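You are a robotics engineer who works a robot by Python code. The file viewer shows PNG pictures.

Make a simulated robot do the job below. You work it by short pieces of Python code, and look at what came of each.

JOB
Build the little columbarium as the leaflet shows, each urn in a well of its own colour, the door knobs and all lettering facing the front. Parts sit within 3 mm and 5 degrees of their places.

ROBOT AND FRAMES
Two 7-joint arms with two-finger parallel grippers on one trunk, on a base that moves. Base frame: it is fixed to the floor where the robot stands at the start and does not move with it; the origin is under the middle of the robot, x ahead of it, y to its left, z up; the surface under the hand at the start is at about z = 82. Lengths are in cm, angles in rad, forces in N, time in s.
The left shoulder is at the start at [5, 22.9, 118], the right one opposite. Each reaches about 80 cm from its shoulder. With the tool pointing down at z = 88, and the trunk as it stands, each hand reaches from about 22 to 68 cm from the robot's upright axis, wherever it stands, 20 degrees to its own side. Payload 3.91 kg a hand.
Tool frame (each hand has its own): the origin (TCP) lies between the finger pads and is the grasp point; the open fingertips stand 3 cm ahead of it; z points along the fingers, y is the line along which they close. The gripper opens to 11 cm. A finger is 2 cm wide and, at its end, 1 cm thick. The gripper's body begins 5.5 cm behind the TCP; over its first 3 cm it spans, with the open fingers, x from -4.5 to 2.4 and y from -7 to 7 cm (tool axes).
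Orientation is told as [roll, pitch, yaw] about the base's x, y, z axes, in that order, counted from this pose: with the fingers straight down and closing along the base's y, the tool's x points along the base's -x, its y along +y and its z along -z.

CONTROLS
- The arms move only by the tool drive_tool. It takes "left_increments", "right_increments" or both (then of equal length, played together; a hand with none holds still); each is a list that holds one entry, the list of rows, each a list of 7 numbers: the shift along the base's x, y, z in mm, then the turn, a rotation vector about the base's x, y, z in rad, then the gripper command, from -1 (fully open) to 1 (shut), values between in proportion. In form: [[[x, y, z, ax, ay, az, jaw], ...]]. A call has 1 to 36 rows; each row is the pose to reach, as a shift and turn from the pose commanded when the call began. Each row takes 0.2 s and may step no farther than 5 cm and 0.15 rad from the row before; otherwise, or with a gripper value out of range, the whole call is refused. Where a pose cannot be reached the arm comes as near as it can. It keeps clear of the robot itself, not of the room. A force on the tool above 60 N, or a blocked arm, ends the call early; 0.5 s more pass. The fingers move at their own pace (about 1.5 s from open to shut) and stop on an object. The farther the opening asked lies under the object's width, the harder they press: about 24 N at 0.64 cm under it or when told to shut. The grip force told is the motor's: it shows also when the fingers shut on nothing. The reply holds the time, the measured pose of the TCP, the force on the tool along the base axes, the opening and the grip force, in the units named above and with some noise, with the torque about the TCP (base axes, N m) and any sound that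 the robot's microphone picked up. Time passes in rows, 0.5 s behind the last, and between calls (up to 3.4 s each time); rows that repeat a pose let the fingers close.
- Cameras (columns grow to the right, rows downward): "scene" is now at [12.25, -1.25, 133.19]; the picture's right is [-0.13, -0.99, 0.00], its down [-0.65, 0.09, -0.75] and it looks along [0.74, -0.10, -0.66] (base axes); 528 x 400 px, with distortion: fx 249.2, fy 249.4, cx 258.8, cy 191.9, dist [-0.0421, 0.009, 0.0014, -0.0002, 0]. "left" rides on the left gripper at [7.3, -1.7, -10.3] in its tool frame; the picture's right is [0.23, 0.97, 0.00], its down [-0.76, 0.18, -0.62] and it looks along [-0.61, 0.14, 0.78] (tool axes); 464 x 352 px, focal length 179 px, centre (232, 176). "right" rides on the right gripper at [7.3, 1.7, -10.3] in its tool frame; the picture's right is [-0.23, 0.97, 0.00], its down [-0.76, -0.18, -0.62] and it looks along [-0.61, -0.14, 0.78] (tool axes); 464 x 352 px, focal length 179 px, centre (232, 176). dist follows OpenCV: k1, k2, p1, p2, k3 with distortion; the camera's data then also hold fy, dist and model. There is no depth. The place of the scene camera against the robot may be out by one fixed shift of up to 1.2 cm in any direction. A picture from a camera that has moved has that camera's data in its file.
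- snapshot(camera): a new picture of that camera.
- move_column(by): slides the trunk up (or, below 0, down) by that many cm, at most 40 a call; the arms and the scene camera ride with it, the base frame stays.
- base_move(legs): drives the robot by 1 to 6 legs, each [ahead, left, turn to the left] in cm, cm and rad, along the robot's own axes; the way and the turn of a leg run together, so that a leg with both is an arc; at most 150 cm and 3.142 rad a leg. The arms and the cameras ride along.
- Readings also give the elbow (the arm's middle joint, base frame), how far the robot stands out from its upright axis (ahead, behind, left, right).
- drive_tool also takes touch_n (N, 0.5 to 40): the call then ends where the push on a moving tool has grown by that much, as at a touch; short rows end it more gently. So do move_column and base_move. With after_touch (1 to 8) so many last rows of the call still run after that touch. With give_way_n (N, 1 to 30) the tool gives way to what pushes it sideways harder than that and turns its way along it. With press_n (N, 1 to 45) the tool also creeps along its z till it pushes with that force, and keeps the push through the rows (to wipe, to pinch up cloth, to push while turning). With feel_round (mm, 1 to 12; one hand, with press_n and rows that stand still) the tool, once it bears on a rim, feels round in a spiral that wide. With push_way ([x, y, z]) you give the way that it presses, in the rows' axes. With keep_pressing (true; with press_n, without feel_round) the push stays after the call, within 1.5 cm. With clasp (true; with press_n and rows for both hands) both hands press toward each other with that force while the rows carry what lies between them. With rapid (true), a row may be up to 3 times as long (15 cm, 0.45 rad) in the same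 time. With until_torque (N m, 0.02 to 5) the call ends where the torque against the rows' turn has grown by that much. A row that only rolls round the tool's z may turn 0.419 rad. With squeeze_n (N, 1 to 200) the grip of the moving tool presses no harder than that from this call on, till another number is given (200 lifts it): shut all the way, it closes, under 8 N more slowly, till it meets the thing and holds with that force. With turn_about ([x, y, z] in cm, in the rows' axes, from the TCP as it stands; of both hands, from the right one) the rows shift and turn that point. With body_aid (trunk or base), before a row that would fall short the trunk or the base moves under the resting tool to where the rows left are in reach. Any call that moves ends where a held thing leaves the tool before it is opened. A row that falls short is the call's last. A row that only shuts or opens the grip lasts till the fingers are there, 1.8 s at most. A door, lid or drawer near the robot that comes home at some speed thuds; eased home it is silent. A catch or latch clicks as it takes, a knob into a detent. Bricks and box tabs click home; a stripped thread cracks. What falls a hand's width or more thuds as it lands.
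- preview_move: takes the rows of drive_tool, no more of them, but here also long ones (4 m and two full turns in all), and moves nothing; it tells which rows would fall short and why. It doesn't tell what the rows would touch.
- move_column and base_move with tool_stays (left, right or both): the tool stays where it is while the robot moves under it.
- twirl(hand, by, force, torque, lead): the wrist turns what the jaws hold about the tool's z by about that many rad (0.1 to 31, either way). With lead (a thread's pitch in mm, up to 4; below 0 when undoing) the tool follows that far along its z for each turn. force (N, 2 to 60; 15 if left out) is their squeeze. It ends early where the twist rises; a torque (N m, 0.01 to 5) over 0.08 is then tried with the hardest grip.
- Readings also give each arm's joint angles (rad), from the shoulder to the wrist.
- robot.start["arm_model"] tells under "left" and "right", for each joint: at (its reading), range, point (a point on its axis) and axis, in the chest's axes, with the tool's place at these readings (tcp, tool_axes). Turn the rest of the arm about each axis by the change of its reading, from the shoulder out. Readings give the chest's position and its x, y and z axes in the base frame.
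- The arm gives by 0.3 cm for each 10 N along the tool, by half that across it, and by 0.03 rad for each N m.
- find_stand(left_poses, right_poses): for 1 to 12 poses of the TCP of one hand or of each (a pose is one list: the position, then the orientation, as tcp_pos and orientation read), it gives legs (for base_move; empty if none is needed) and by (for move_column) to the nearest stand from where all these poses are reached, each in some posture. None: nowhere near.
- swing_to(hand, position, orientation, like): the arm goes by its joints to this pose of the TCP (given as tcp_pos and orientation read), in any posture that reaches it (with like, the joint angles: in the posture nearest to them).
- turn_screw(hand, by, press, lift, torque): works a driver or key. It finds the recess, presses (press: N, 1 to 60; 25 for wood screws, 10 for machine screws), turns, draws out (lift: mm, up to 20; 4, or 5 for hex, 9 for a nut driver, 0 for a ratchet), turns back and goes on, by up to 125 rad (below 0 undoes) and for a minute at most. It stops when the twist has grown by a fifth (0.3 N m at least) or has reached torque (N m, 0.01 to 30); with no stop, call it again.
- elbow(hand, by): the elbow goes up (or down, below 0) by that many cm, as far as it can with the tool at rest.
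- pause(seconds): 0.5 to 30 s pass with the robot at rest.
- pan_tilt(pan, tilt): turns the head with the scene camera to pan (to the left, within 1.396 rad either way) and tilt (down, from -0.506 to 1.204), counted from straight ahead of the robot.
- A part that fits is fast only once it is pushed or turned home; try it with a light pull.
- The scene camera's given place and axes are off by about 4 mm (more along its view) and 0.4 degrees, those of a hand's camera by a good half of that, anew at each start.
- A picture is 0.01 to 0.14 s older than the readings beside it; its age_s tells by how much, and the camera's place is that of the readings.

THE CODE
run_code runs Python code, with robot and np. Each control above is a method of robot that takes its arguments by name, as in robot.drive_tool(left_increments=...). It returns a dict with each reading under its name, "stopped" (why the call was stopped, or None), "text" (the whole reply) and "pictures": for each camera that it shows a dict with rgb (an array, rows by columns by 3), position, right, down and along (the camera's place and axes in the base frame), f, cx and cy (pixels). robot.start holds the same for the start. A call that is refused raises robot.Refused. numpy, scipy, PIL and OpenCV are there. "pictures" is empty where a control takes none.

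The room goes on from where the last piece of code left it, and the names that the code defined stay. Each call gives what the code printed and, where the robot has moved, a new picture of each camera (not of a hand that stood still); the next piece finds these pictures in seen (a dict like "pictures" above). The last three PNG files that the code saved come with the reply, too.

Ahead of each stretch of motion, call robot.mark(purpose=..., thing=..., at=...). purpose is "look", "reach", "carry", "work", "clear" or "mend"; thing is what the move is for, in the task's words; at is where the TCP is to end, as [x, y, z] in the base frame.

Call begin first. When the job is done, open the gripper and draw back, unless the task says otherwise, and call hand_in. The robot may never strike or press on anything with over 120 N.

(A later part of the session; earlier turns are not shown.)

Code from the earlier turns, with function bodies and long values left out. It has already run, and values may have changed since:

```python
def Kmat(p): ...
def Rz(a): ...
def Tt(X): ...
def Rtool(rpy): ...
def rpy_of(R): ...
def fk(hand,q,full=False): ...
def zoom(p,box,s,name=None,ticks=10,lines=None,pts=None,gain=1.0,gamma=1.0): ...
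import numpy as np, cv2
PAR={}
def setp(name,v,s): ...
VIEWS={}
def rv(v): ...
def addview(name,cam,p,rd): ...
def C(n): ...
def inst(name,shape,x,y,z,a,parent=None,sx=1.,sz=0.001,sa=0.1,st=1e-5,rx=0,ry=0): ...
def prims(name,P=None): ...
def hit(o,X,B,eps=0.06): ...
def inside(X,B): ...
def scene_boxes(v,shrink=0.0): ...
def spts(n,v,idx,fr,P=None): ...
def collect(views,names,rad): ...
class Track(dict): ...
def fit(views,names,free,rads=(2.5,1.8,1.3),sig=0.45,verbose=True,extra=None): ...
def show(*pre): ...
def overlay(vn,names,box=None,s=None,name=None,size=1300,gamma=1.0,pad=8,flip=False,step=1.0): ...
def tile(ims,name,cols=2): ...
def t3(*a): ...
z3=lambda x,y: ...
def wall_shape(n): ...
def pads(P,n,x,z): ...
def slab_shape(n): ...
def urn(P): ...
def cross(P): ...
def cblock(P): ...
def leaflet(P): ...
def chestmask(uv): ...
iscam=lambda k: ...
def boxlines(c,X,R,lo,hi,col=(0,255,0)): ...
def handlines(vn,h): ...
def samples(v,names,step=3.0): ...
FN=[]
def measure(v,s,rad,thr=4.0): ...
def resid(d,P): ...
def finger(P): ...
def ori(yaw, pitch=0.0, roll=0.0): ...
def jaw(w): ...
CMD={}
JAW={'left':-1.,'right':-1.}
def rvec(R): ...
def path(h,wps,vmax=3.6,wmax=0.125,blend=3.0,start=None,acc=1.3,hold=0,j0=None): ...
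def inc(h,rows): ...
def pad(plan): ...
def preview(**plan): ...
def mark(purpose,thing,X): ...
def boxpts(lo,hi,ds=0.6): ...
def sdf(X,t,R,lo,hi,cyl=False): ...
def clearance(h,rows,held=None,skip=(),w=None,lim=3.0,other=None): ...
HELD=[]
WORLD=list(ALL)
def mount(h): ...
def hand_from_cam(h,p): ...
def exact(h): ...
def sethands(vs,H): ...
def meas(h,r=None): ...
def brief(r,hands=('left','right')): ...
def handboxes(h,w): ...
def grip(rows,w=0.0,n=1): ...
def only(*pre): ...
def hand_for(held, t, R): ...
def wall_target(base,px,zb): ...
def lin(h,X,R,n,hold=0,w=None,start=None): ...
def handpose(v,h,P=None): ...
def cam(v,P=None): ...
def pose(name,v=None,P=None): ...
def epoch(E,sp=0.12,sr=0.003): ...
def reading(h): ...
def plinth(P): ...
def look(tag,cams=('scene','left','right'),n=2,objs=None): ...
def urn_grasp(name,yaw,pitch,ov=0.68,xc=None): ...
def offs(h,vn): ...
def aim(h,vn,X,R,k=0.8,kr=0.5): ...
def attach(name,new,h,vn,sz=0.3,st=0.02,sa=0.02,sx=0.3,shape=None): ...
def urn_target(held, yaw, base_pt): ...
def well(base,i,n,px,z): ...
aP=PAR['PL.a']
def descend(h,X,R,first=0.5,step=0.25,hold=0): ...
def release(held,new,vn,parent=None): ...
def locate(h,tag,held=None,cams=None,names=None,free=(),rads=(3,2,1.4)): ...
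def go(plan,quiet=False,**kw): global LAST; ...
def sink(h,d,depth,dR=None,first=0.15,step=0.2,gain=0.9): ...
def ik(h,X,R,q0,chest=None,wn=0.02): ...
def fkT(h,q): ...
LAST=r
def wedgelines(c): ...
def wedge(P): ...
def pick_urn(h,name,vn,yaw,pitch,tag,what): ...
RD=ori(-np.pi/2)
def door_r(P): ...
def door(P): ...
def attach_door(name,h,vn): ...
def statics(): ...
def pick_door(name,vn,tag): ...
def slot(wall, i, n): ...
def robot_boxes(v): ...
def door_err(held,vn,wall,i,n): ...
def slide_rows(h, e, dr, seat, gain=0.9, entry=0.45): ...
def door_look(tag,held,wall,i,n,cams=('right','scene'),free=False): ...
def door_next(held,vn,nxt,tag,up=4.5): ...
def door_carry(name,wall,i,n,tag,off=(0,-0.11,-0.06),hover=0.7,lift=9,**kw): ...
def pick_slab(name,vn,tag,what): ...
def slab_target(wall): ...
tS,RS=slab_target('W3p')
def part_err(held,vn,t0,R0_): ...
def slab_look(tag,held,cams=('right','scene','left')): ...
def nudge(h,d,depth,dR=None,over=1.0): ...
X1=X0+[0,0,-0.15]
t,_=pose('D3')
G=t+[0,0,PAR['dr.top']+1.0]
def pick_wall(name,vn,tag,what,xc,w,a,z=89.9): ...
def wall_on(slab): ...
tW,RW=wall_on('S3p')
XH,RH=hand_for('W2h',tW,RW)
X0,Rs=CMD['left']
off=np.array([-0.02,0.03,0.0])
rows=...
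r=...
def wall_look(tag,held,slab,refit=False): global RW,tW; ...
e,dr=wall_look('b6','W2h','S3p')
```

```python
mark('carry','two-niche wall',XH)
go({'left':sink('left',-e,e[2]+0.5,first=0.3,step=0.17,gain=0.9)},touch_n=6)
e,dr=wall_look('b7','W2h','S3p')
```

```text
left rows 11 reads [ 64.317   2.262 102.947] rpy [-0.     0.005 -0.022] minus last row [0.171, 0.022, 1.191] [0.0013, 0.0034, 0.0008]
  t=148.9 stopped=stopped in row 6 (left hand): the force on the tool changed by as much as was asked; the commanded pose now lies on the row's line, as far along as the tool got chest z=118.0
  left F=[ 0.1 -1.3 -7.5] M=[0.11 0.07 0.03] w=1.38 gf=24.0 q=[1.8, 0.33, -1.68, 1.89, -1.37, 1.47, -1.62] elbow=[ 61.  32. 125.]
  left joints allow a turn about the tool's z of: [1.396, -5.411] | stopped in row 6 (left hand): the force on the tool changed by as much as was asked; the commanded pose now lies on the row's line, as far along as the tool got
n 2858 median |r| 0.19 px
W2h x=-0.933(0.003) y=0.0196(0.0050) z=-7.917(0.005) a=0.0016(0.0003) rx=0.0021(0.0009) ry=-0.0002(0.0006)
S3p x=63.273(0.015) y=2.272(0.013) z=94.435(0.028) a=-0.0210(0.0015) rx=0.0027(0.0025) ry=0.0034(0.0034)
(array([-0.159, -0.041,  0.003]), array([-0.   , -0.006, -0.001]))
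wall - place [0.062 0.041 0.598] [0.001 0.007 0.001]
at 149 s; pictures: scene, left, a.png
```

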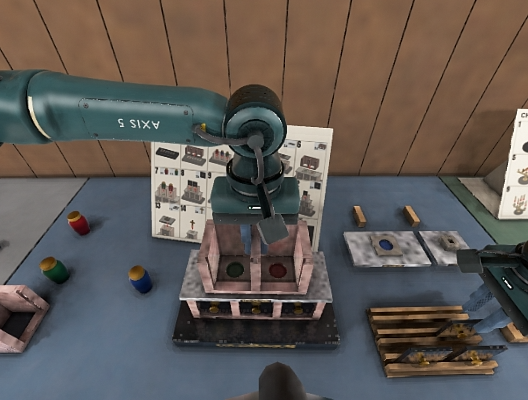

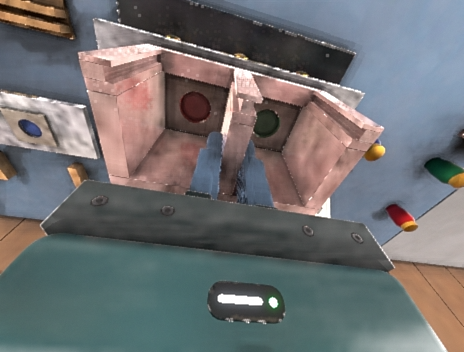

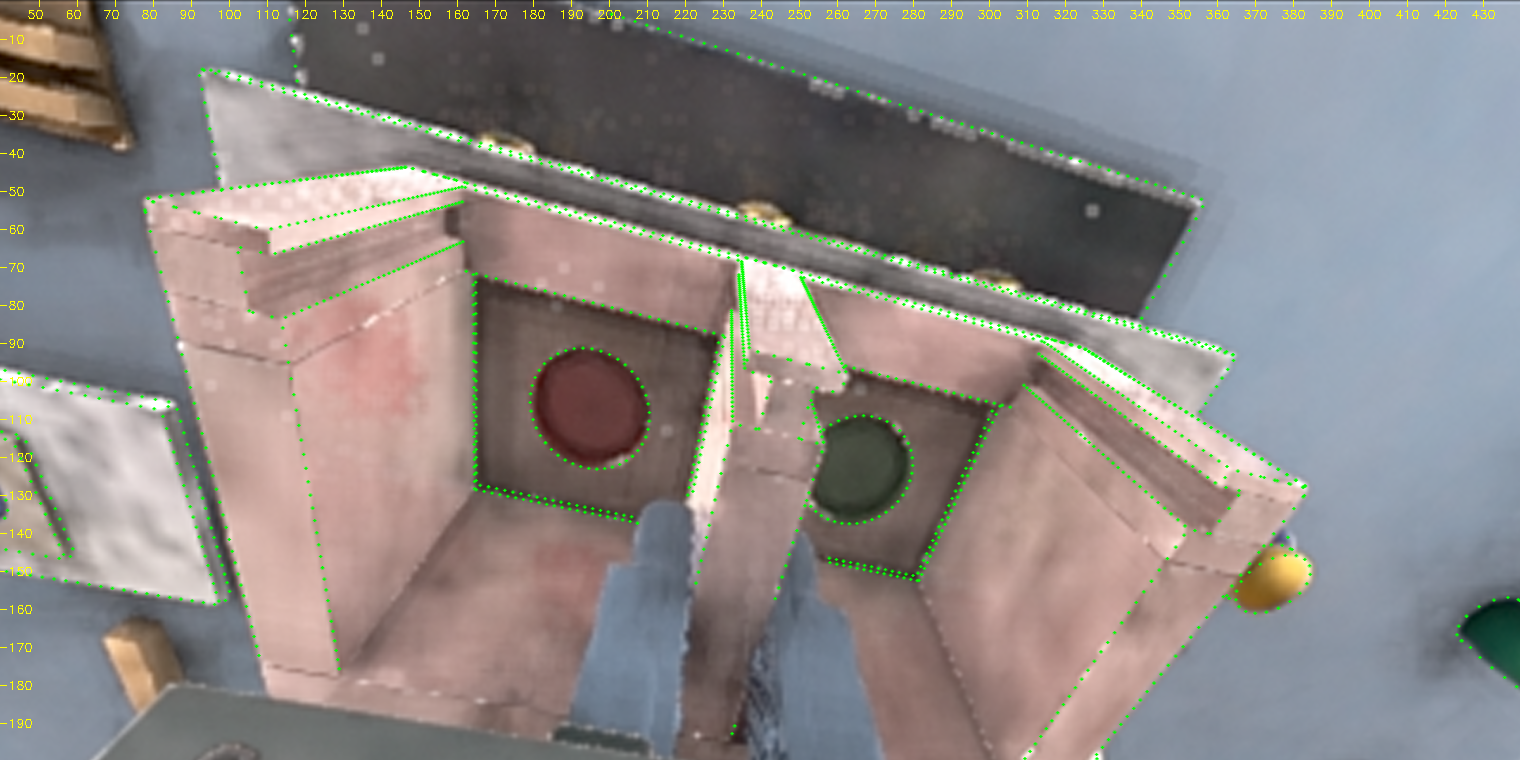

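```python
def nudge(h,d,depth,dR=None,over=1.0,lift=0.03):
    X0,R=CMD[h];j=JAW[h];R=R if dR is None else rv(dR)@R;d=np.array([d[0],d[1],0.])
    st=[(0.6*over,-lift),(over,-lift*0.6),(over,0.03),((1+over)/2,0.16)];z=0.16
    while z<depth: z+=0.17;st.append((1.0,z))
    return [(X0+k*d+[0,0,-z],R,j) for k,z in st]
mark('carry','two-niche wall',XH)
go({'left':nudge('left',(-0.085,-0.05),1.1,over=1.3,lift=0.1)},touch_n=8)
e,dr=wall_look('b8','W2h','S3p')
```

```text
left rows 10 reads [ 64.099   2.255 102.969] rpy [ 0.001  0.    -0.025] minus last row [0.038, 0.066, 1.202] [0.0022, -0.0012, -0.0016]
  t=150.8 stopped=stopped in row 7 (left hand): the force on the tool changed by as much as was asked; the commanded pose now lies on the row's line, as far along as the tool got chest z=118.0
  left F=[ 1.2  0.2 -8.7] M=[ 0.08 -0.07 -0.04] w=1.38 gf=23.8 q=[1.8, 0.32, -1.68, 1.9, -1.38, 1.47, -1.61] elbow=[ 62.  32. 124.]
  left joints allow a turn about the tool's z of: [1.396, -5.411] | stopped in row 7 (left hand): the force on the tool changed by as much as was asked; the commanded pose now lies on the row's line, as far along as the tool got
n 2918 median |r| 0.19 px
W2h x=-0.931(0.003) y=0.0197(0.0050) z=-7.915(0.005) a=0.0013(0.0003) rx=0.0020(0.0009) ry=-0.0003(0.0006)
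S3p x=63.273(0.015) y=2.272(0.013) z=94.435(0.028) a=-0.0210(0.0015) rx=0.0027(0.0025) ry=0.0034(0.0034)
(array([-0.029,  0.015,  0.028]), array([-0.   , -0.001, -0.001]))
wall - place [-0.05  -0.029  0.601] [0.001 0.002 0.   ]
at 151 s; pictures: scene, a.png
```

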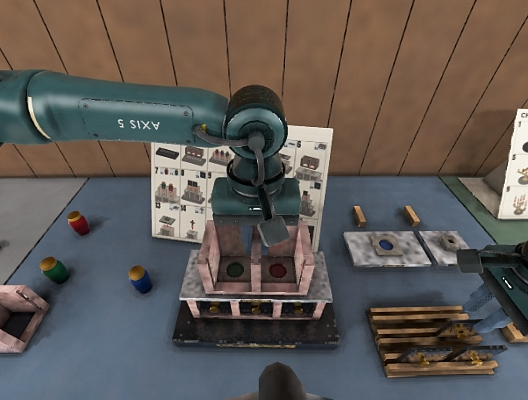

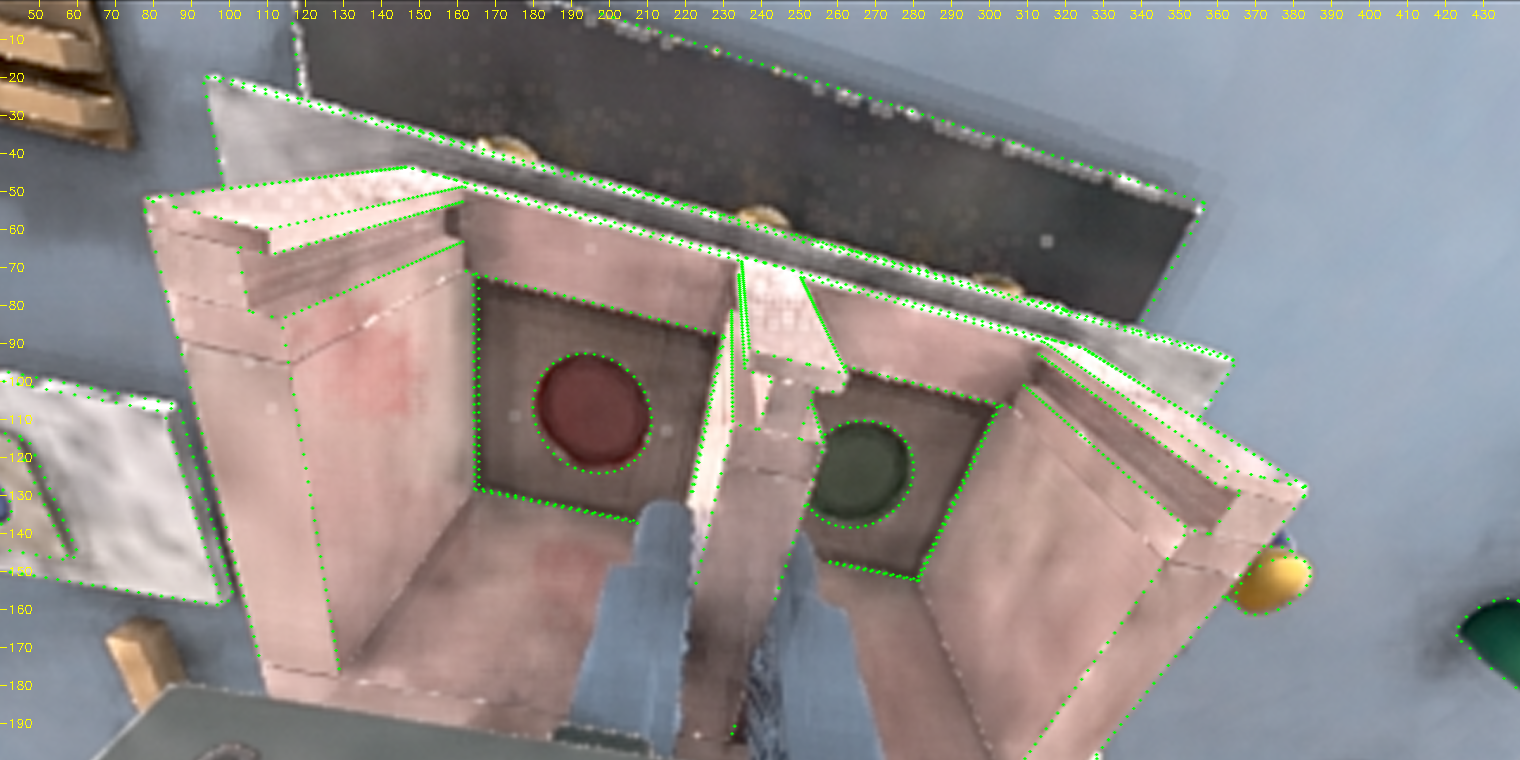

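```python
import inspect
print({k:round(v,3) for k,v in PAR.items() if k.startswith(('w.','sl.','pl.'))})
e,dr=wall_look('b9','W2h','S3p')
print(tW,rvec(RW))
```

```text
{'w.p': np.float64(7.396), 'w.td': np.float64(1.37), 'w.te': np.float64(1.373), 'w.D': np.float64(8.155), 'w.tb': np.float64(0.952), 'w.H': np.float64(8.448), 'w.sd': np.float64(1.577), 'w.sh': np.float64(0.69), 'w.lip': np.float64(0.266), 'w.gw': np.float64(0.737), 'w.gd': np.float64(0.385), 'pl.L': np.float64(29.923), 'pl.D': np.float64(15.384), 'pl.H': 2.957, 'pl.px': np.float64(0.813), 'sl.D': np.float64(9.384), 'sl.T': np.float64(0.889), 'sl.e': np.float64(1.408), 'sl.px': np.float64(0.294), 'sl.bw': np.float64(3.225), 'sl.bh': np.float64(1.657), 'sl.hw': np.float64(1.133), 'sl.bx': np.float64(0.302), 'pl.c': 0.25, 'pl.pt': 3.42}
n 2917 median |r| 0.19 px
W2h x=-0.931(0.003) y=0.0197(0.0050) z=-7.915(0.005) a=0.0013(0.0003) rx=0.0020(0.0009) ry=-0.0003(0.0006)
S3p x=63.273(0.015) y=2.272(0.013) z=94.435(0.028) a=-0.0210(0.0015) rx=0.0027(0.0025) ry=0.0034(0.0034)
(array([-0.028,  0.016,  0.027]), array([-0.   , -0.001, -0.001]))
wall - place [-0.05  -0.029  0.602] [0.001 0.002 0.   ]
[63.255  2.272 94.435] [ 0.     0.    -0.021]
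at 151 s; pictures: a.png
```

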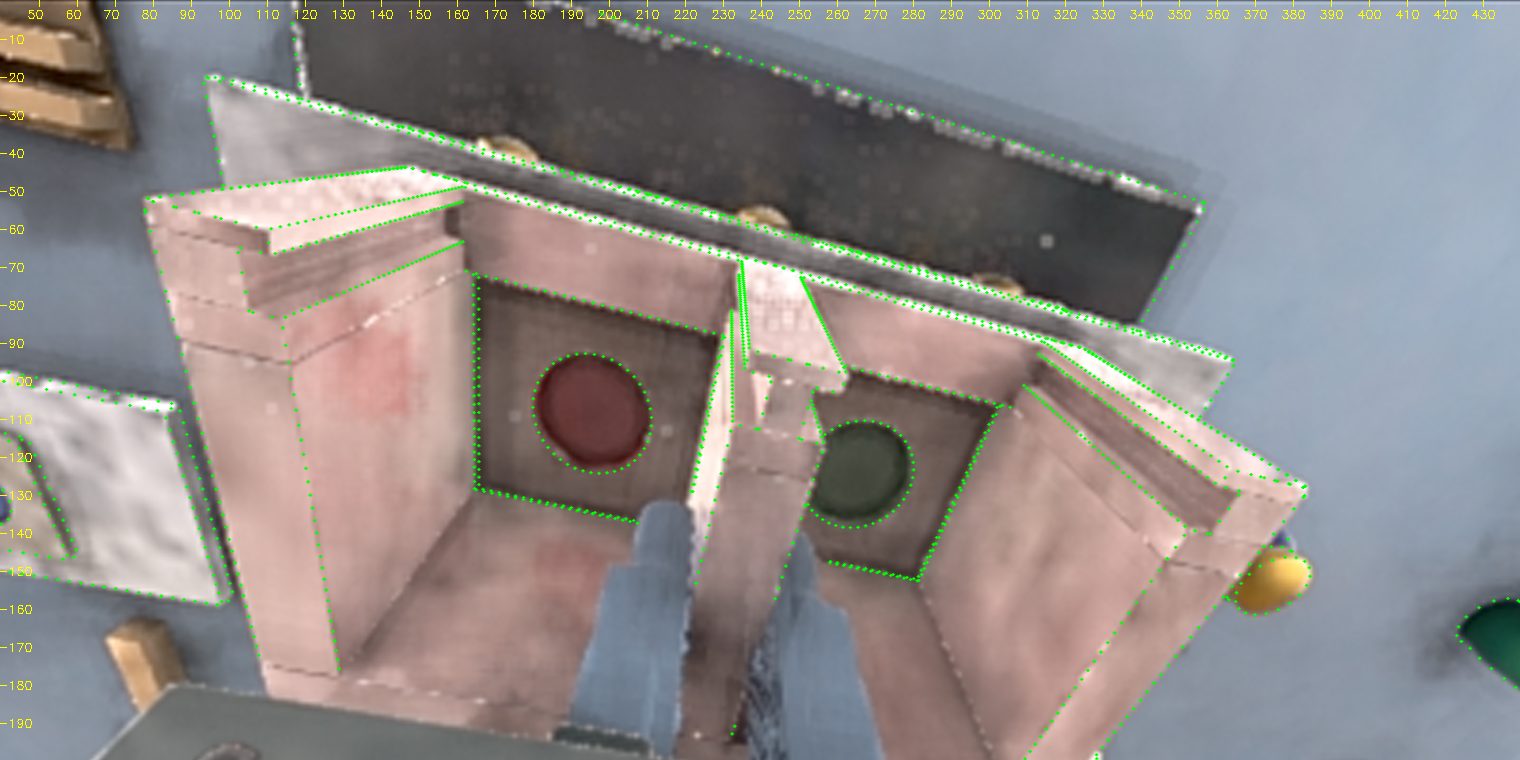

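```python
X0,R=CMD['left'];j=JAW['left']
st=[(0.03,0.012,-0.01),(0.06,0.025,-0.03),(0.085,0.035,-0.05),(0.105,0.043,-0.08),(0.10,0.04,-0.2),(0.08,0.035,-0.35),(0.07,0.03,-0.5),(0.06,0.03,-0.66),(0.06,0.03,-0.82)]
rows=[(X0+np.array(s),R,j) for s in st]
mark('carry','two-niche wall',X0+[0.06,0.03,-0.62])
r=go({'left':rows},touch_n=9)
e,dr=wall_look('c1','W2h','S3p')
```

```text
left rows 9 reads [ 64.152   2.29  102.874] rpy [-0.003  0.002 -0.025] minus last row [-0.034, 0.033, 0.717] [-0.0011, 0.0001, -0.0017]
  t=152.8 stopped=stopped in row 8 (left hand): the force on the tool changed by as much as was asked; the commanded pose now lies on the row's line, as far along as the tool got chest z=118.0
  left F=[ 0.7  0.  -8.4] M=[ 0.01 -0.11  0.01] w=1.38 gf=24.3 q=[1.8, 0.33, -1.68, 1.9, -1.38, 1.47, -1.61] elbow=[ 61.  32. 124.]
  left joints allow a turn about the tool's z of: [1.396, -5.411] | stopped in row 8 (left hand): the force on the tool changed by as much as was asked; the commanded pose now lies on the row's line, as far along as the tool got
n 2914 median |r| 0.19 px
W2h x=-0.930(0.003) y=0.0159(0.0041) z=-7.913(0.005) a=0.0013(0.0003) rx=0.0014(0.0008) ry=-0.0004(0.0006)
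S3p x=63.273(0.015) y=2.272(0.013) z=94.435(0.028) a=-0.0210(0.0015) rx=0.0027(0.0025) ry=0.0034(0.0034)
(array([ 0.045, -0.085, -0.079]), array([ 0.002, -0.001, -0.   ]))
wall - place [-0.016  0.094  0.604] [-0.002  0.002 -0.   ]
at 153 s; pictures: scene, a.png
```

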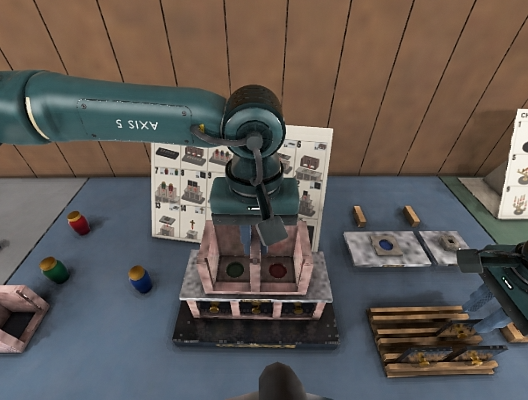

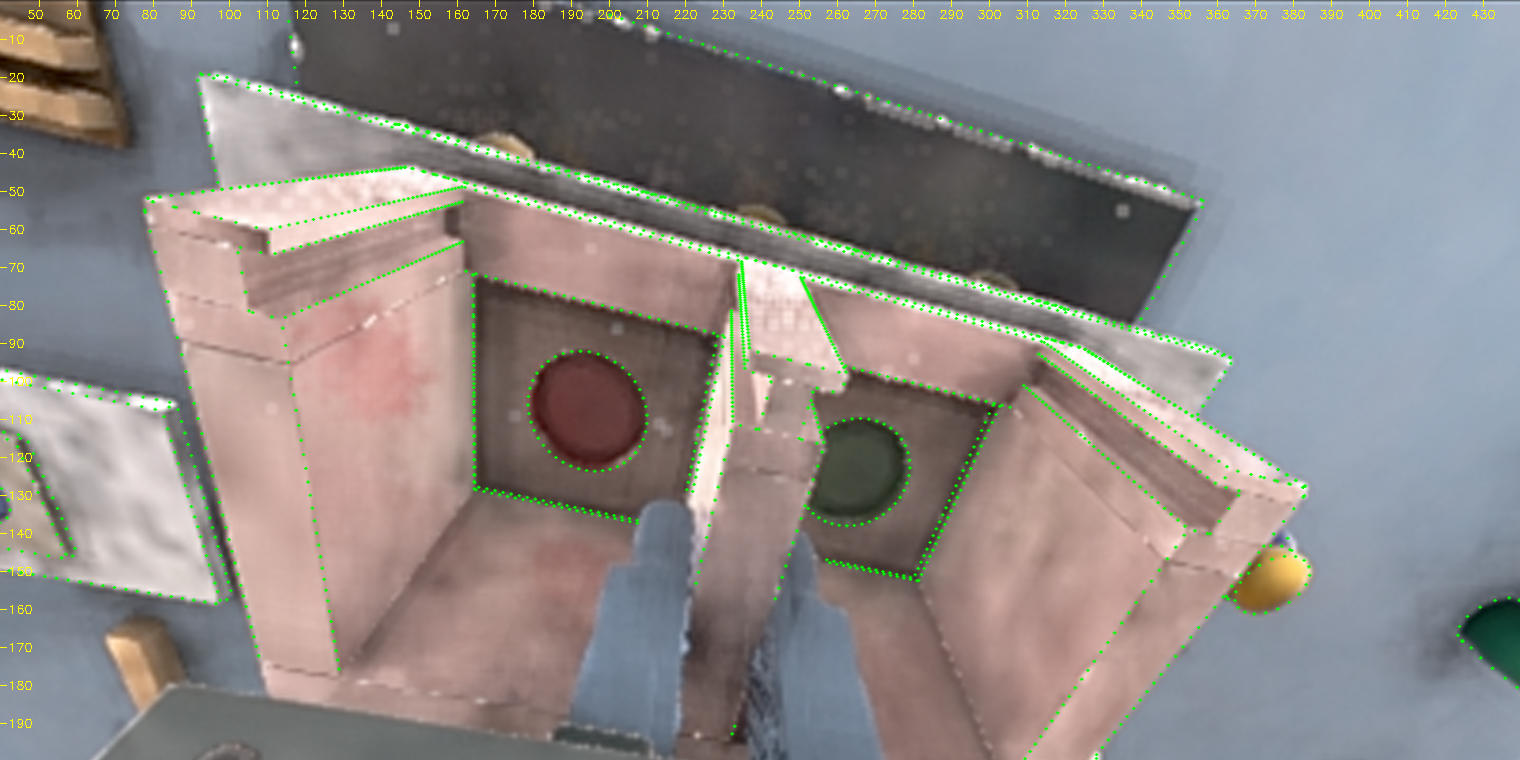

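```python
X0,R=CMD['left'];j=JAW['left']
mark('work','two-niche wall: seat it round the pads',X0+[0,-0.08,-0.6])
r=go({'left':[(X0,R,j)]*2},press_n=8,feel_round=3)
e,dr=wall_look('c2','W2h','S3p',refit=True)
```

```text
left rows 2 reads [ 64.01    2.099 102.418] rpy [ 0.001  0.003 -0.023] minus last row [-0.22, -0.171, -0.454] [0.0021, 0.0015, 0.0004]
  t=164.0 stopped=stopped in row 2 (left hand): it sank and bears again, or is held from two sides; the commanded pose is now the measured one chest z=118.0
  left F=[-0.  -0.4 -8.7] M=[-0.04 -0.03  0.  ] w=1.38 gf=23.9 q=[1.78, 0.32, -1.68, 1.9, -1.39, 1.47, -1.6] elbow=[ 62.  32. 124.]
  left joints allow a turn about the tool's z of: [1.396, -5.411] | the left tool went since the first touch: [-0.17, -0.18, -0.5] | stopped in row 2 (left hand): it sank and bears again, or is held from two sides; the commanded pose is now the measured one
n 2846 median |r| 0.18 px
W2h x=-0.912(0.004) y=0.0075(0.0046) z=-7.916(0.005) a=0.0013(0.0003) rx=0.0002(0.0008) ry=-0.0030(0.0006)
S3p x=63.175(0.009) y=2.210(0.013) z=94.409(0.017) a=-0.0211(0.0012) rx=0.0036(0.0020) ry=0.0027(0.0036)
(array([-0.049, -0.058, -0.025]), array([ 0.001, -0.001, -0.001]))
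wall - place [-0.042 -0.028  0.121] [-0.     0.001  0.   ]
at 164 s; pictures: scene, left, a.png
```

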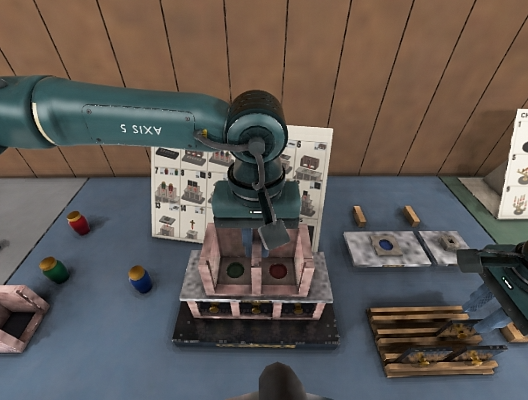

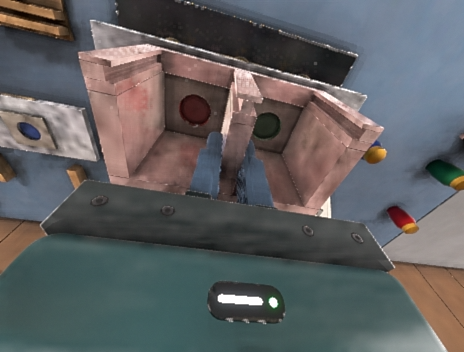

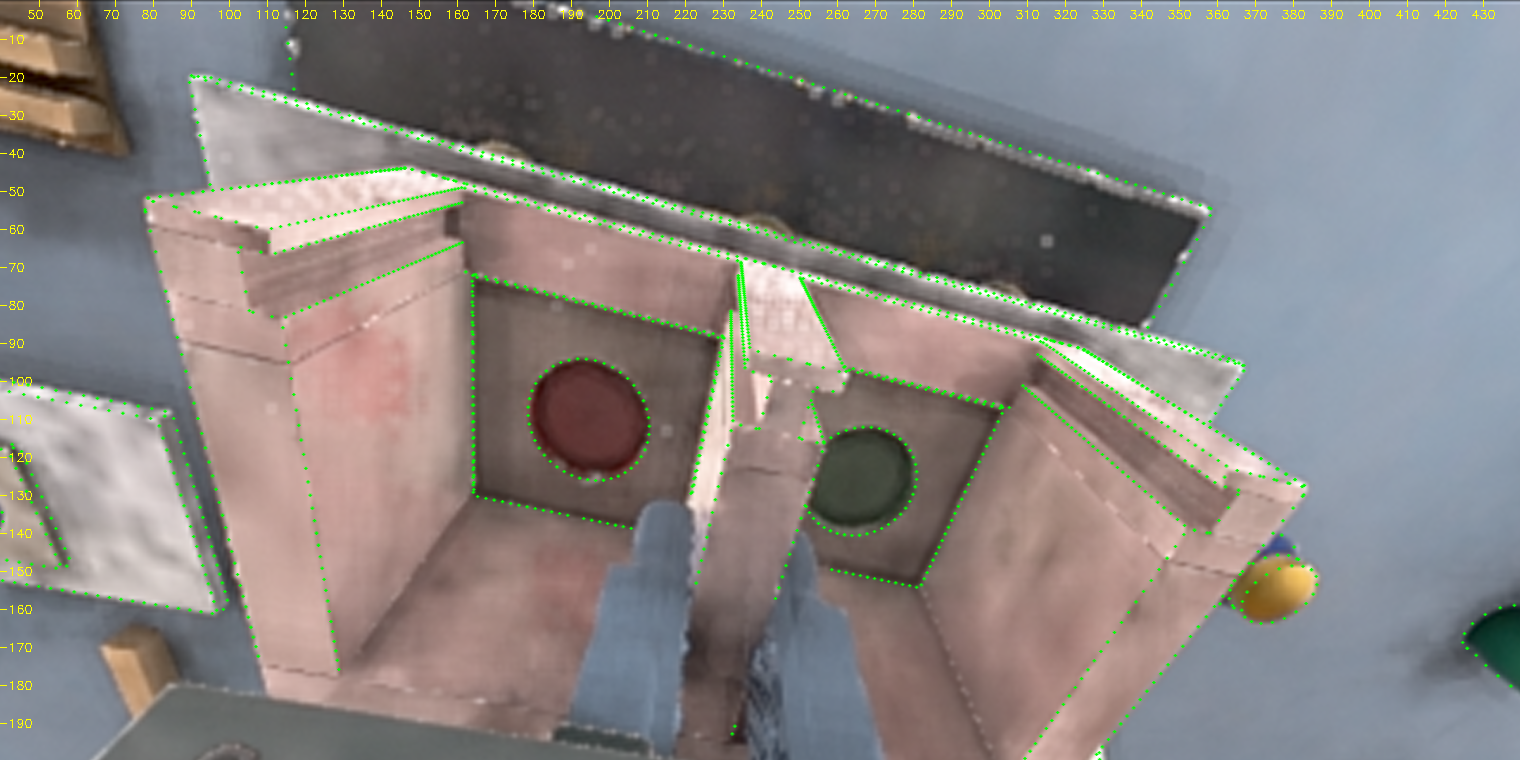

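```python
for v in ['L_e','L_f','L_g','L_h','L_i','L_j','L_k','L_l','L_m','L_n','L_o','L_p']:
    X,R,w=handpose(VIEWS[v],'left');print(v,np.round(X,2),np.round(rpy_of(R),3),w)
print(WORLD,HELD,statics())
show('W3p','S3p','Ur2p','Ub2p','Ug1p','Ug2','Ur1','Ub1','W1')
print(slab_target('W3p')[0],pose('S3p')[0])
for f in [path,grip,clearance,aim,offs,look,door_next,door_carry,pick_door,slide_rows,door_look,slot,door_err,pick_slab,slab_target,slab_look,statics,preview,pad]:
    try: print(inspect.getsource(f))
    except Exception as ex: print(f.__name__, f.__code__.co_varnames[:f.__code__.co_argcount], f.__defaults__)
```

```text
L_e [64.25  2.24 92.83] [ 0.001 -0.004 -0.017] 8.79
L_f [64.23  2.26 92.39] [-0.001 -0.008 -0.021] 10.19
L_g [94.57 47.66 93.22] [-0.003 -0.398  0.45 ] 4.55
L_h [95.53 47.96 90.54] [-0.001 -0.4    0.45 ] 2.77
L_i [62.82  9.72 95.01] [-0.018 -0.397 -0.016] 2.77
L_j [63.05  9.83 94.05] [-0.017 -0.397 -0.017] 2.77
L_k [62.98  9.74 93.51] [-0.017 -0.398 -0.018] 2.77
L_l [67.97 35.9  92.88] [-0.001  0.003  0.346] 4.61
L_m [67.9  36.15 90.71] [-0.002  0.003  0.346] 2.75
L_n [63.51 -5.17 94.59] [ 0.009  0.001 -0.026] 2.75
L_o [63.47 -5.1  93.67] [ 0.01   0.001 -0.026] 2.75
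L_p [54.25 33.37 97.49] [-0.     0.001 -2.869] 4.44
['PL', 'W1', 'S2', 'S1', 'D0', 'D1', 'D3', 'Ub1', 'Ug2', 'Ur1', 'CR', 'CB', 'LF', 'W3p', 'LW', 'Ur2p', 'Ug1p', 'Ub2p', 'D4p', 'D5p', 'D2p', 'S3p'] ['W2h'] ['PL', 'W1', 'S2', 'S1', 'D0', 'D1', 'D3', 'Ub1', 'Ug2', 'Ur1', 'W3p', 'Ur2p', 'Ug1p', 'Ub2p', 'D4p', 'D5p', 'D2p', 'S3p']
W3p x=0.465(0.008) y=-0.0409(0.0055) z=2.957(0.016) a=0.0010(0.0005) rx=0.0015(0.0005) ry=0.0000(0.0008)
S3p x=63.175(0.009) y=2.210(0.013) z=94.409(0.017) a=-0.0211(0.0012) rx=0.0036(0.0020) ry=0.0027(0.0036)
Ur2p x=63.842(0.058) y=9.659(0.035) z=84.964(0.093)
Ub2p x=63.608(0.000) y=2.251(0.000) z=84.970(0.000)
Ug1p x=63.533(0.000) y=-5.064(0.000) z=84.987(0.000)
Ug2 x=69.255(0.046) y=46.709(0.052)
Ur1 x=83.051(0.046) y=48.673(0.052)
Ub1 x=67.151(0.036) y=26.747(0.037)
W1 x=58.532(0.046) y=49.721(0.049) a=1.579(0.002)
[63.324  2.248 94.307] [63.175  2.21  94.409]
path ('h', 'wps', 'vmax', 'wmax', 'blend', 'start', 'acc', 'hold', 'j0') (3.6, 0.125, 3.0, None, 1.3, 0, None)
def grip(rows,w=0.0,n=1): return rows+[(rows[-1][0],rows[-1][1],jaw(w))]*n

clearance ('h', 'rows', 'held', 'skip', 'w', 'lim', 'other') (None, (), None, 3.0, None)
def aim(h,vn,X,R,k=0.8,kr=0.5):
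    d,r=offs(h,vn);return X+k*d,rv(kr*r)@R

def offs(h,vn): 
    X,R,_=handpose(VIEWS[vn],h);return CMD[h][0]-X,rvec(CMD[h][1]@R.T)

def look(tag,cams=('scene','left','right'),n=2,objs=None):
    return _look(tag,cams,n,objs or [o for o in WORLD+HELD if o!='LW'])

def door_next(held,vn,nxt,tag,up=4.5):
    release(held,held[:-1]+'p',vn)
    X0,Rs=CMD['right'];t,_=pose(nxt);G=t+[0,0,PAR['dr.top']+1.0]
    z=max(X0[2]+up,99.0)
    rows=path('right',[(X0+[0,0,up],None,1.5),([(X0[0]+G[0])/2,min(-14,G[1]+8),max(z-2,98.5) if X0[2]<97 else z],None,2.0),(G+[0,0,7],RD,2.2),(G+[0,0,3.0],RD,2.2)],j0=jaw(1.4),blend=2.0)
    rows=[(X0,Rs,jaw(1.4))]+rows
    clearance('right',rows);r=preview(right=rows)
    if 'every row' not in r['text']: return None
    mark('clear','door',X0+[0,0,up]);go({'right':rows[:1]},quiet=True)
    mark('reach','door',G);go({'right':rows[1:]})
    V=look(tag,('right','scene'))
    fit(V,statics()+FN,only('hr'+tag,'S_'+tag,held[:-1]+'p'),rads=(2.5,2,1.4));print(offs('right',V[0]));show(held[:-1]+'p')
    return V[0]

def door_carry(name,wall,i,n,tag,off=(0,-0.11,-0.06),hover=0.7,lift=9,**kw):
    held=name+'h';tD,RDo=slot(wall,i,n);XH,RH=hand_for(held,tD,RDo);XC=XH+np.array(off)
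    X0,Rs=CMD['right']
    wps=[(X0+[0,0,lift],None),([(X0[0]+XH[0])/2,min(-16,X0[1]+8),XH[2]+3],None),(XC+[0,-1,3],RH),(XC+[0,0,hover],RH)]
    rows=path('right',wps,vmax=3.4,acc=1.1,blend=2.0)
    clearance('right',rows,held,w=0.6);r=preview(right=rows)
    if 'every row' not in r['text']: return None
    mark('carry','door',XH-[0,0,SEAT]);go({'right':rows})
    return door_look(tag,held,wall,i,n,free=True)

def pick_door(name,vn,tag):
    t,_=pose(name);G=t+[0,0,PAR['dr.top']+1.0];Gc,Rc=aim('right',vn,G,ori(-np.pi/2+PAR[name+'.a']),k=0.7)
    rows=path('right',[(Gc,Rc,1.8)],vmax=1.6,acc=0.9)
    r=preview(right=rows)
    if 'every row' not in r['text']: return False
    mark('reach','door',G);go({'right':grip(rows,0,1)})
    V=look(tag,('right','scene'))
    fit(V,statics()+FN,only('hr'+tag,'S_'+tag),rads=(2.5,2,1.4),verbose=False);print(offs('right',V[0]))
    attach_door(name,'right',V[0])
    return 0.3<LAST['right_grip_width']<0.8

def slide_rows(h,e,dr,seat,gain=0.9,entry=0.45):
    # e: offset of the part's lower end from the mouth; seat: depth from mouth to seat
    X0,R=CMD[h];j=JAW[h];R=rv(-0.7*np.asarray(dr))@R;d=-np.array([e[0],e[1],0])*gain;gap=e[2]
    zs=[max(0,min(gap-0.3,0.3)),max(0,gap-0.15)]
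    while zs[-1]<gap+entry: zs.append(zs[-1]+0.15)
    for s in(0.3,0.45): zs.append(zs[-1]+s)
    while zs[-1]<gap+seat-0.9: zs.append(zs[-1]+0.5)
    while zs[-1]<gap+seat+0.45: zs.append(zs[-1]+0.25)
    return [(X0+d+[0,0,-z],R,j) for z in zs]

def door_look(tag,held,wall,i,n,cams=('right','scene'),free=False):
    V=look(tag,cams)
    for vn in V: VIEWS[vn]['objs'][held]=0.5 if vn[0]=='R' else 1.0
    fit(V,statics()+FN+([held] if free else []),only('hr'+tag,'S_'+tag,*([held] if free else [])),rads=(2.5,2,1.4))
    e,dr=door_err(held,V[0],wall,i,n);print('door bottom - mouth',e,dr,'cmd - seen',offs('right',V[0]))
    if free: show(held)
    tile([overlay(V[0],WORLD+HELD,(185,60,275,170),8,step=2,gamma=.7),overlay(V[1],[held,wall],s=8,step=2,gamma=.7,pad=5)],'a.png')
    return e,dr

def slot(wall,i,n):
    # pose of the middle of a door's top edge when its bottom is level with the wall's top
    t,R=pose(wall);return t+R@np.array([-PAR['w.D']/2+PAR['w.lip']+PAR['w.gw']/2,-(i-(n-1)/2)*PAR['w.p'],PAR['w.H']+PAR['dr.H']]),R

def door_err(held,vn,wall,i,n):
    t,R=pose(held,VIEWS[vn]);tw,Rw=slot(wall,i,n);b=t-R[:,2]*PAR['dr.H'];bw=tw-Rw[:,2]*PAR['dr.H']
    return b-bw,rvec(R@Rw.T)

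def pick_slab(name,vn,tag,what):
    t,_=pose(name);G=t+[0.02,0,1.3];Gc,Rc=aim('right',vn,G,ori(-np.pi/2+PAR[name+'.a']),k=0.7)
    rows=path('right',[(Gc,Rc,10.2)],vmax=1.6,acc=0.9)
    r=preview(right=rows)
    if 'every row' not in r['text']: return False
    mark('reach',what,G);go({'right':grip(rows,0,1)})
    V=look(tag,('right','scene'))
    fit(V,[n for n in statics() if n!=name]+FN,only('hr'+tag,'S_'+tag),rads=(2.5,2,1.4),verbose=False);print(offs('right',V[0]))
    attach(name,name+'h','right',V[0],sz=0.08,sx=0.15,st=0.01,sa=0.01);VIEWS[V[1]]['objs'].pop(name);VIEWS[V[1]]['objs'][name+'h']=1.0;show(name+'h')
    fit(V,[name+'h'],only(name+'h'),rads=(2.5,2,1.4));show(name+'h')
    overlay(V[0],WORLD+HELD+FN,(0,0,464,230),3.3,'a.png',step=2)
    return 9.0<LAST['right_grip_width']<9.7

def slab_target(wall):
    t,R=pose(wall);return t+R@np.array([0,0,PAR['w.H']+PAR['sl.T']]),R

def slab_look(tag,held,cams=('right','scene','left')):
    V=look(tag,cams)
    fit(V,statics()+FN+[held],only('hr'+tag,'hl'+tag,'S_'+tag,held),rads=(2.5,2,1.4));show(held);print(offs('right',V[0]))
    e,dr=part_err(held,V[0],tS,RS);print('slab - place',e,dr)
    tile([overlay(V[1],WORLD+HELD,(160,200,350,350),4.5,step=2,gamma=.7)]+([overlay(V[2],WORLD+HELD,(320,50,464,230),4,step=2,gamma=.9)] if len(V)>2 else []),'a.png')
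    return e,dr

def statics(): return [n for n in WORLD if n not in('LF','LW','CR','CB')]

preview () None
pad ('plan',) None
at 164 s; pictures: none, as the robot has not moved
```

```python
tp,Rp=pose('PL');NOM=tp+Rp@np.array([0.5,0,0]);print('nominal',NOM,'wall now',pose('W2h',VIEWS['L_c2'])[0])
X0,R=CMD['left'];j=JAW['left']
rows=[(X0+np.array(s),R,j) for s in [(0.12,0.04,0),(0.24,0.08,0),(0.34,0.11,0)]]
mark('work','two-niche wall: centre it on the tier below',rows[-1][0])
r=go({'left':rows},touch_n=8)
e,dr=wall_look('c3','W2h','S3p',refit=True);print('nominal',NOM,'wall now',pose('W2h',VIEWS['L_c3'])[0])
```

```text
nominal [63.36   2.302 82.013] wall now [63.115  2.182 94.53 ]
left rows 3 reads [ 64.293   2.182 102.49 ] rpy [ 0.     0.01  -0.024] minus last row [-0.057, -0.027, 0.072] [-0.0002, 0.0067, -0.0015]
  t=165.1 stopped=None chest z=118.0
  left F=[-3.5  0.  -8.1] M=[0.17 0.03 0.1 ] w=1.38 gf=23.9 q=[1.78, 0.32, -1.68, 1.88, -1.39, 1.48, -1.62] elbow=[ 62.  32. 124.]
  left joints allow a turn about the tool's z of: [1.396, -5.411]
n 2796 median |r| 0.19 px
W2h x=-0.915(0.004) y=0.0148(0.0051) z=-7.918(0.005) a=0.0013(0.0003) rx=0.0014(0.0009) ry=-0.0025(0.0006)
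S3p x=63.248(0.010) y=2.234(0.013) z=94.387(0.018) a=-0.0218(0.0012) rx=0.0023(0.0021) ry=0.0053(0.0037)
(array([ 0.071, -0.046, -0.045]), array([ 0.001, -0.007,  0.   ]))
wall - place [0.052 0.053 0.168] [0.001 0.008 0.   ]
nominal [63.36   2.302 82.013] wall now [63.282  2.287 94.555]
at 165 s; pictures: scene, a.png
```

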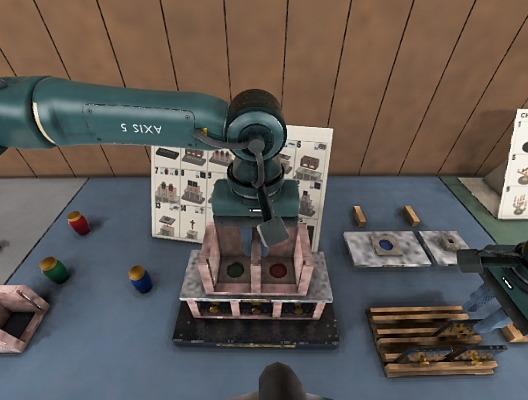

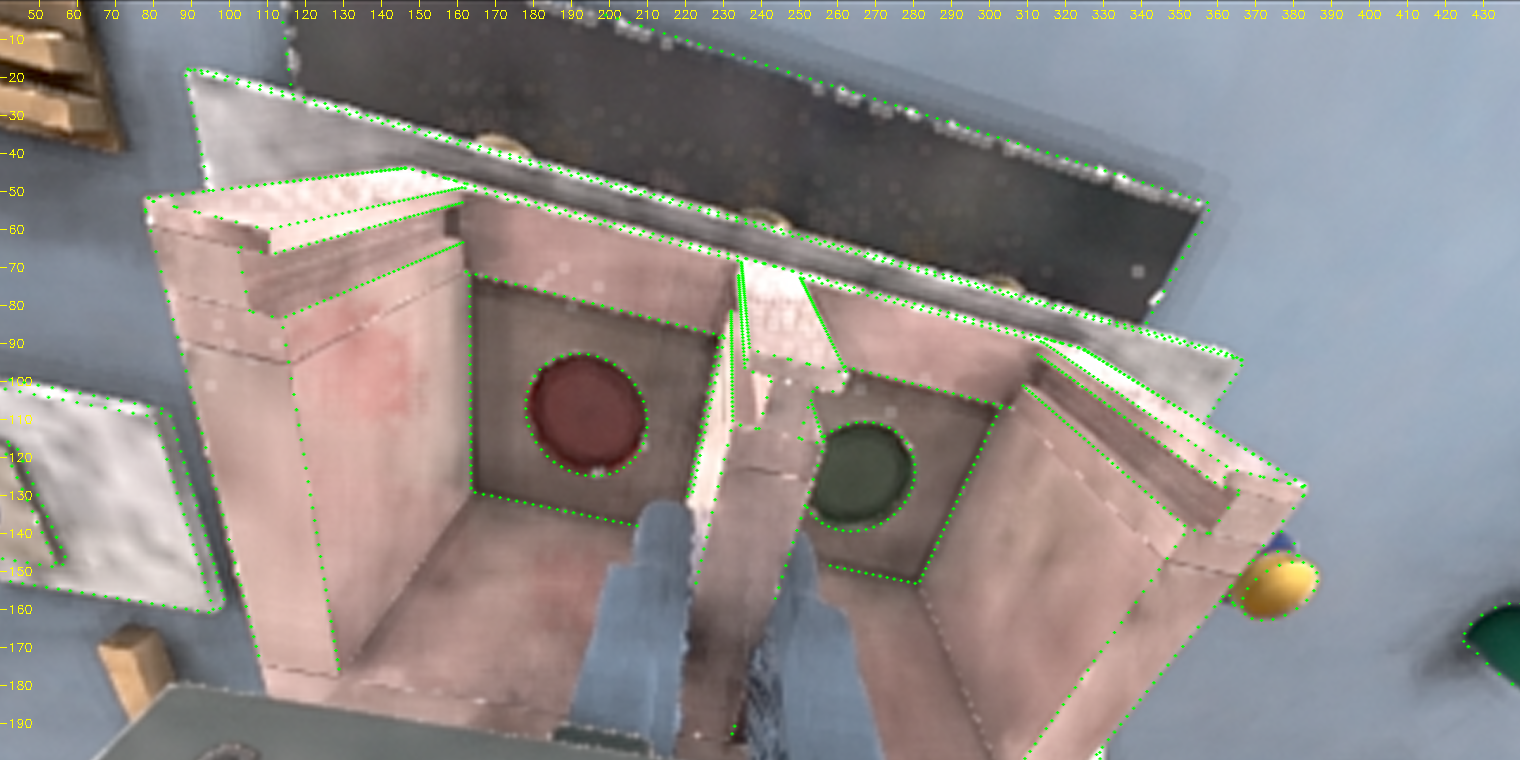

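```python
release('W2h','W2p','L_c3');PAR['W2p.ry']=0.001
X0,Rs=CMD['left']
G,RG=urn_grasp('Ug2',0.35,0,ov=0.74);print(G)
rows=path('left',[(X0+[-0.05,0,6.5],None,3.2),([66,22,108],None,4.2),(G+[0,-1.5,8],RG,4.6),(G+[0,0,2.2],RG,4.6)],j0=jaw(3.0),blend=2.5)
rows0=[(X0+[-0.05,0,-0.1],Rs,jaw(3.0))]
clearance('left',rows);r=preview(left=rows0+rows);print(len(rows))
```

```text
[69.255 46.709 90.633]
clearance left 19 rows: [(('tip', 'W2p'), (0.77, 0)), (('finger', 'W2p'), (0.77, 0)), (('tip', 'Ug2'), (1.68, 18))]
preview: every row is in reach
19
at 165 s; pictures: scene
```

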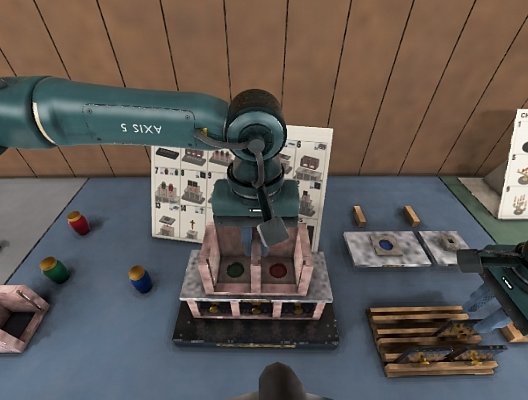

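```python
mark('clear','two-niche wall',X0+[0,0,6.5]);go({'left':rows0},quiet=True)
mark('reach','green urn',G);go({'left':rows})
V=look('c4',('left','scene'))
fit(V,statics()+FN,only('hlc4','S_c4','W2p','S3p'),rads=(2.5,2,1.4));show('W2p','S3p','Ug2');print(offs('left',V[0]))
tile([overlay(V[0],WORLD+FN,(100,20,340,200),3.6,step=2),overlay(V[1],WORLD,(160,200,350,350),4.3,step=2,gamma=.7)],'a.png')
```

```text
left rows 19 reads [69.227 46.728 92.876] rpy [-0.003  0.003  0.349] minus last row [-0.028, 0.019, 0.043] [-0.0041, 0.0012, -0.0012]
  t=170.6 stopped=None chest z=118.3
  left F=[0.  0.3 0.2] M=[-0.    0.01 -0.01] w=4.57 gf=0.0 q=[1.57, 1.37, -1.77, 1.68, -1.59, 1.37, -2.47] elbow=[ 41.  54. 118.]
  left joints allow a turn about the tool's z of: [0.524, -5.411]
n 2125 median |r| 0.20 px
W2p x=63.369(0.018) y=2.250(0.017) z=94.522(0.028) a=-0.0218(0.0017) rx=-0.0017(0.0019) ry=-0.0042(0.0029)
S3p x=63.341(0.024) y=2.234(0.018) z=94.381(0.040) a=-0.0236(0.0025) rx=-0.0008(0.0046) ry=0.0013(0.0055)
Ug2 x=69.255(0.046) y=46.709(0.052)
(array([ 0.069, -0.009, -0.024]), array([ 0.004, -0.003, -0.001]))
at 171 s; pictures: scene, left, a.png
```

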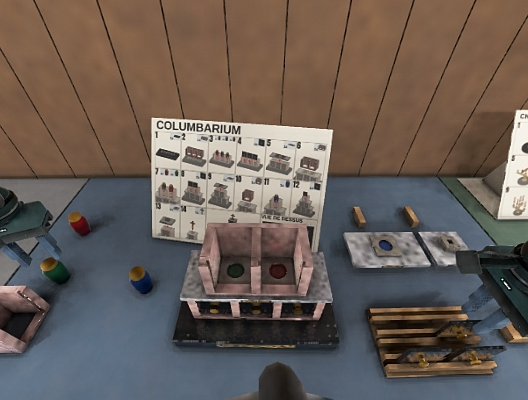

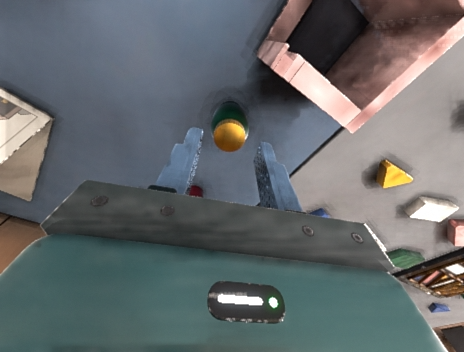

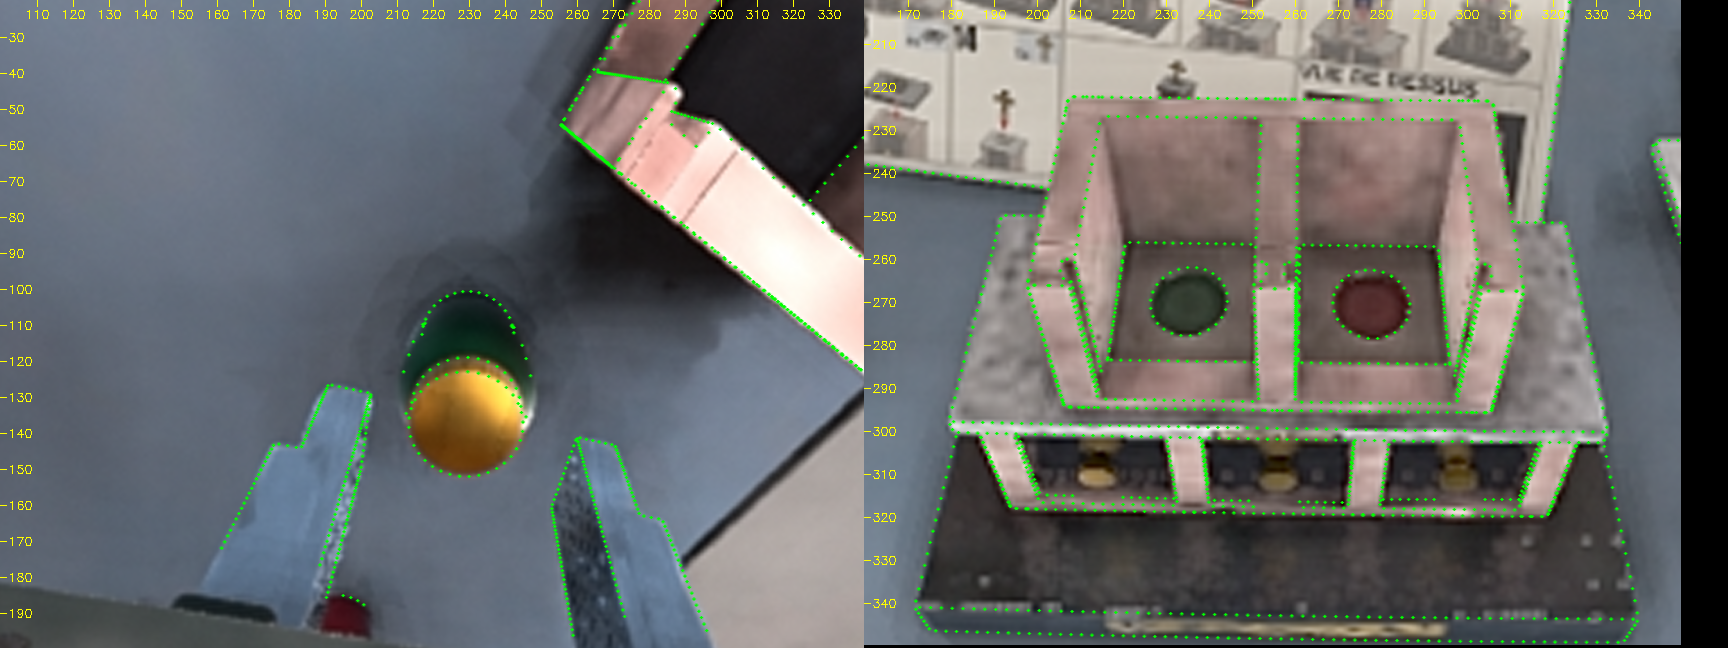

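```python
ok=pick_urn('left','Ug2','L_c4',0.35,0,'c5','green urn');print(ok)
WG=well('S3p',0,2,PAR['sl.px'],0);XH,RH=urn_target('Ug2h',aP,WG);print(WG,XH,rpy_of(RH))
X0,Rs=CMD['left']
rows=path('left',[(X0+[0,0,6],None),([67.5,30,XH[2]+8],None),(XH+[0,5,10.5],RH),(XH+[0,0,10.0],RH),(XH+[0,0,0.95],RH)],vmax=3.4,acc=1.1,blend=2.0)
clearance('left',rows,'Ug2h',w=2.76);r=preview(left=rows);print(len(rows))
```

```text
preview: every row is in reach
left rows 5 reads [69.308 46.727 90.783] rpy [0.006 0.    0.349] minus last row [0.005, 0.024, 0.167] [0.0033, 0.0037, -0.0004]
  t=172.7 stopped=None chest z=118.3
  left F=[-0.1 -0.1  2. ] M=[-0.02  0.02 -0.01] w=2.77 gf=24.3 q=[1.52, 1.35, -1.79, 1.66, -1.61, 1.31, -2.46] elbow=[ 41.  54. 117.]
  left joints allow a turn about the tool's z of: [0.524, -5.411]
n 51 median |r| 0.14 px
Ug2h x=0.0759(0.0225) y=-0.0185(0.0291) z=-8.686(0.035) rx=-0.0022(0.0056) ry=-0.0007(0.0037)
[69.255 46.708 81.995] [ 0.003 -0.001  0.349]
True
[63.722  5.924 94.377] [ 63.653   5.925 103.064] [ 0.002  0.001 -0.022]
clearance left 22 rows: [(('held', 'S3p'), (0.41, 21)), (('held', 'table'), (0.43, 0)), (('tip', 'W2p'), (0.61, 21)), (('finger', 'W2p'), (0.69, 21)), (('held', 'W2p'), (1.18, 19)), (('held', 'W3p'), (1.9, 21)), (('held', 'D5p'), (2.91, 21)), (('held', 'D4p'), (2.96, 21))]
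preview: every row is in reach
22
at 173 s; pictures: scene, left
```

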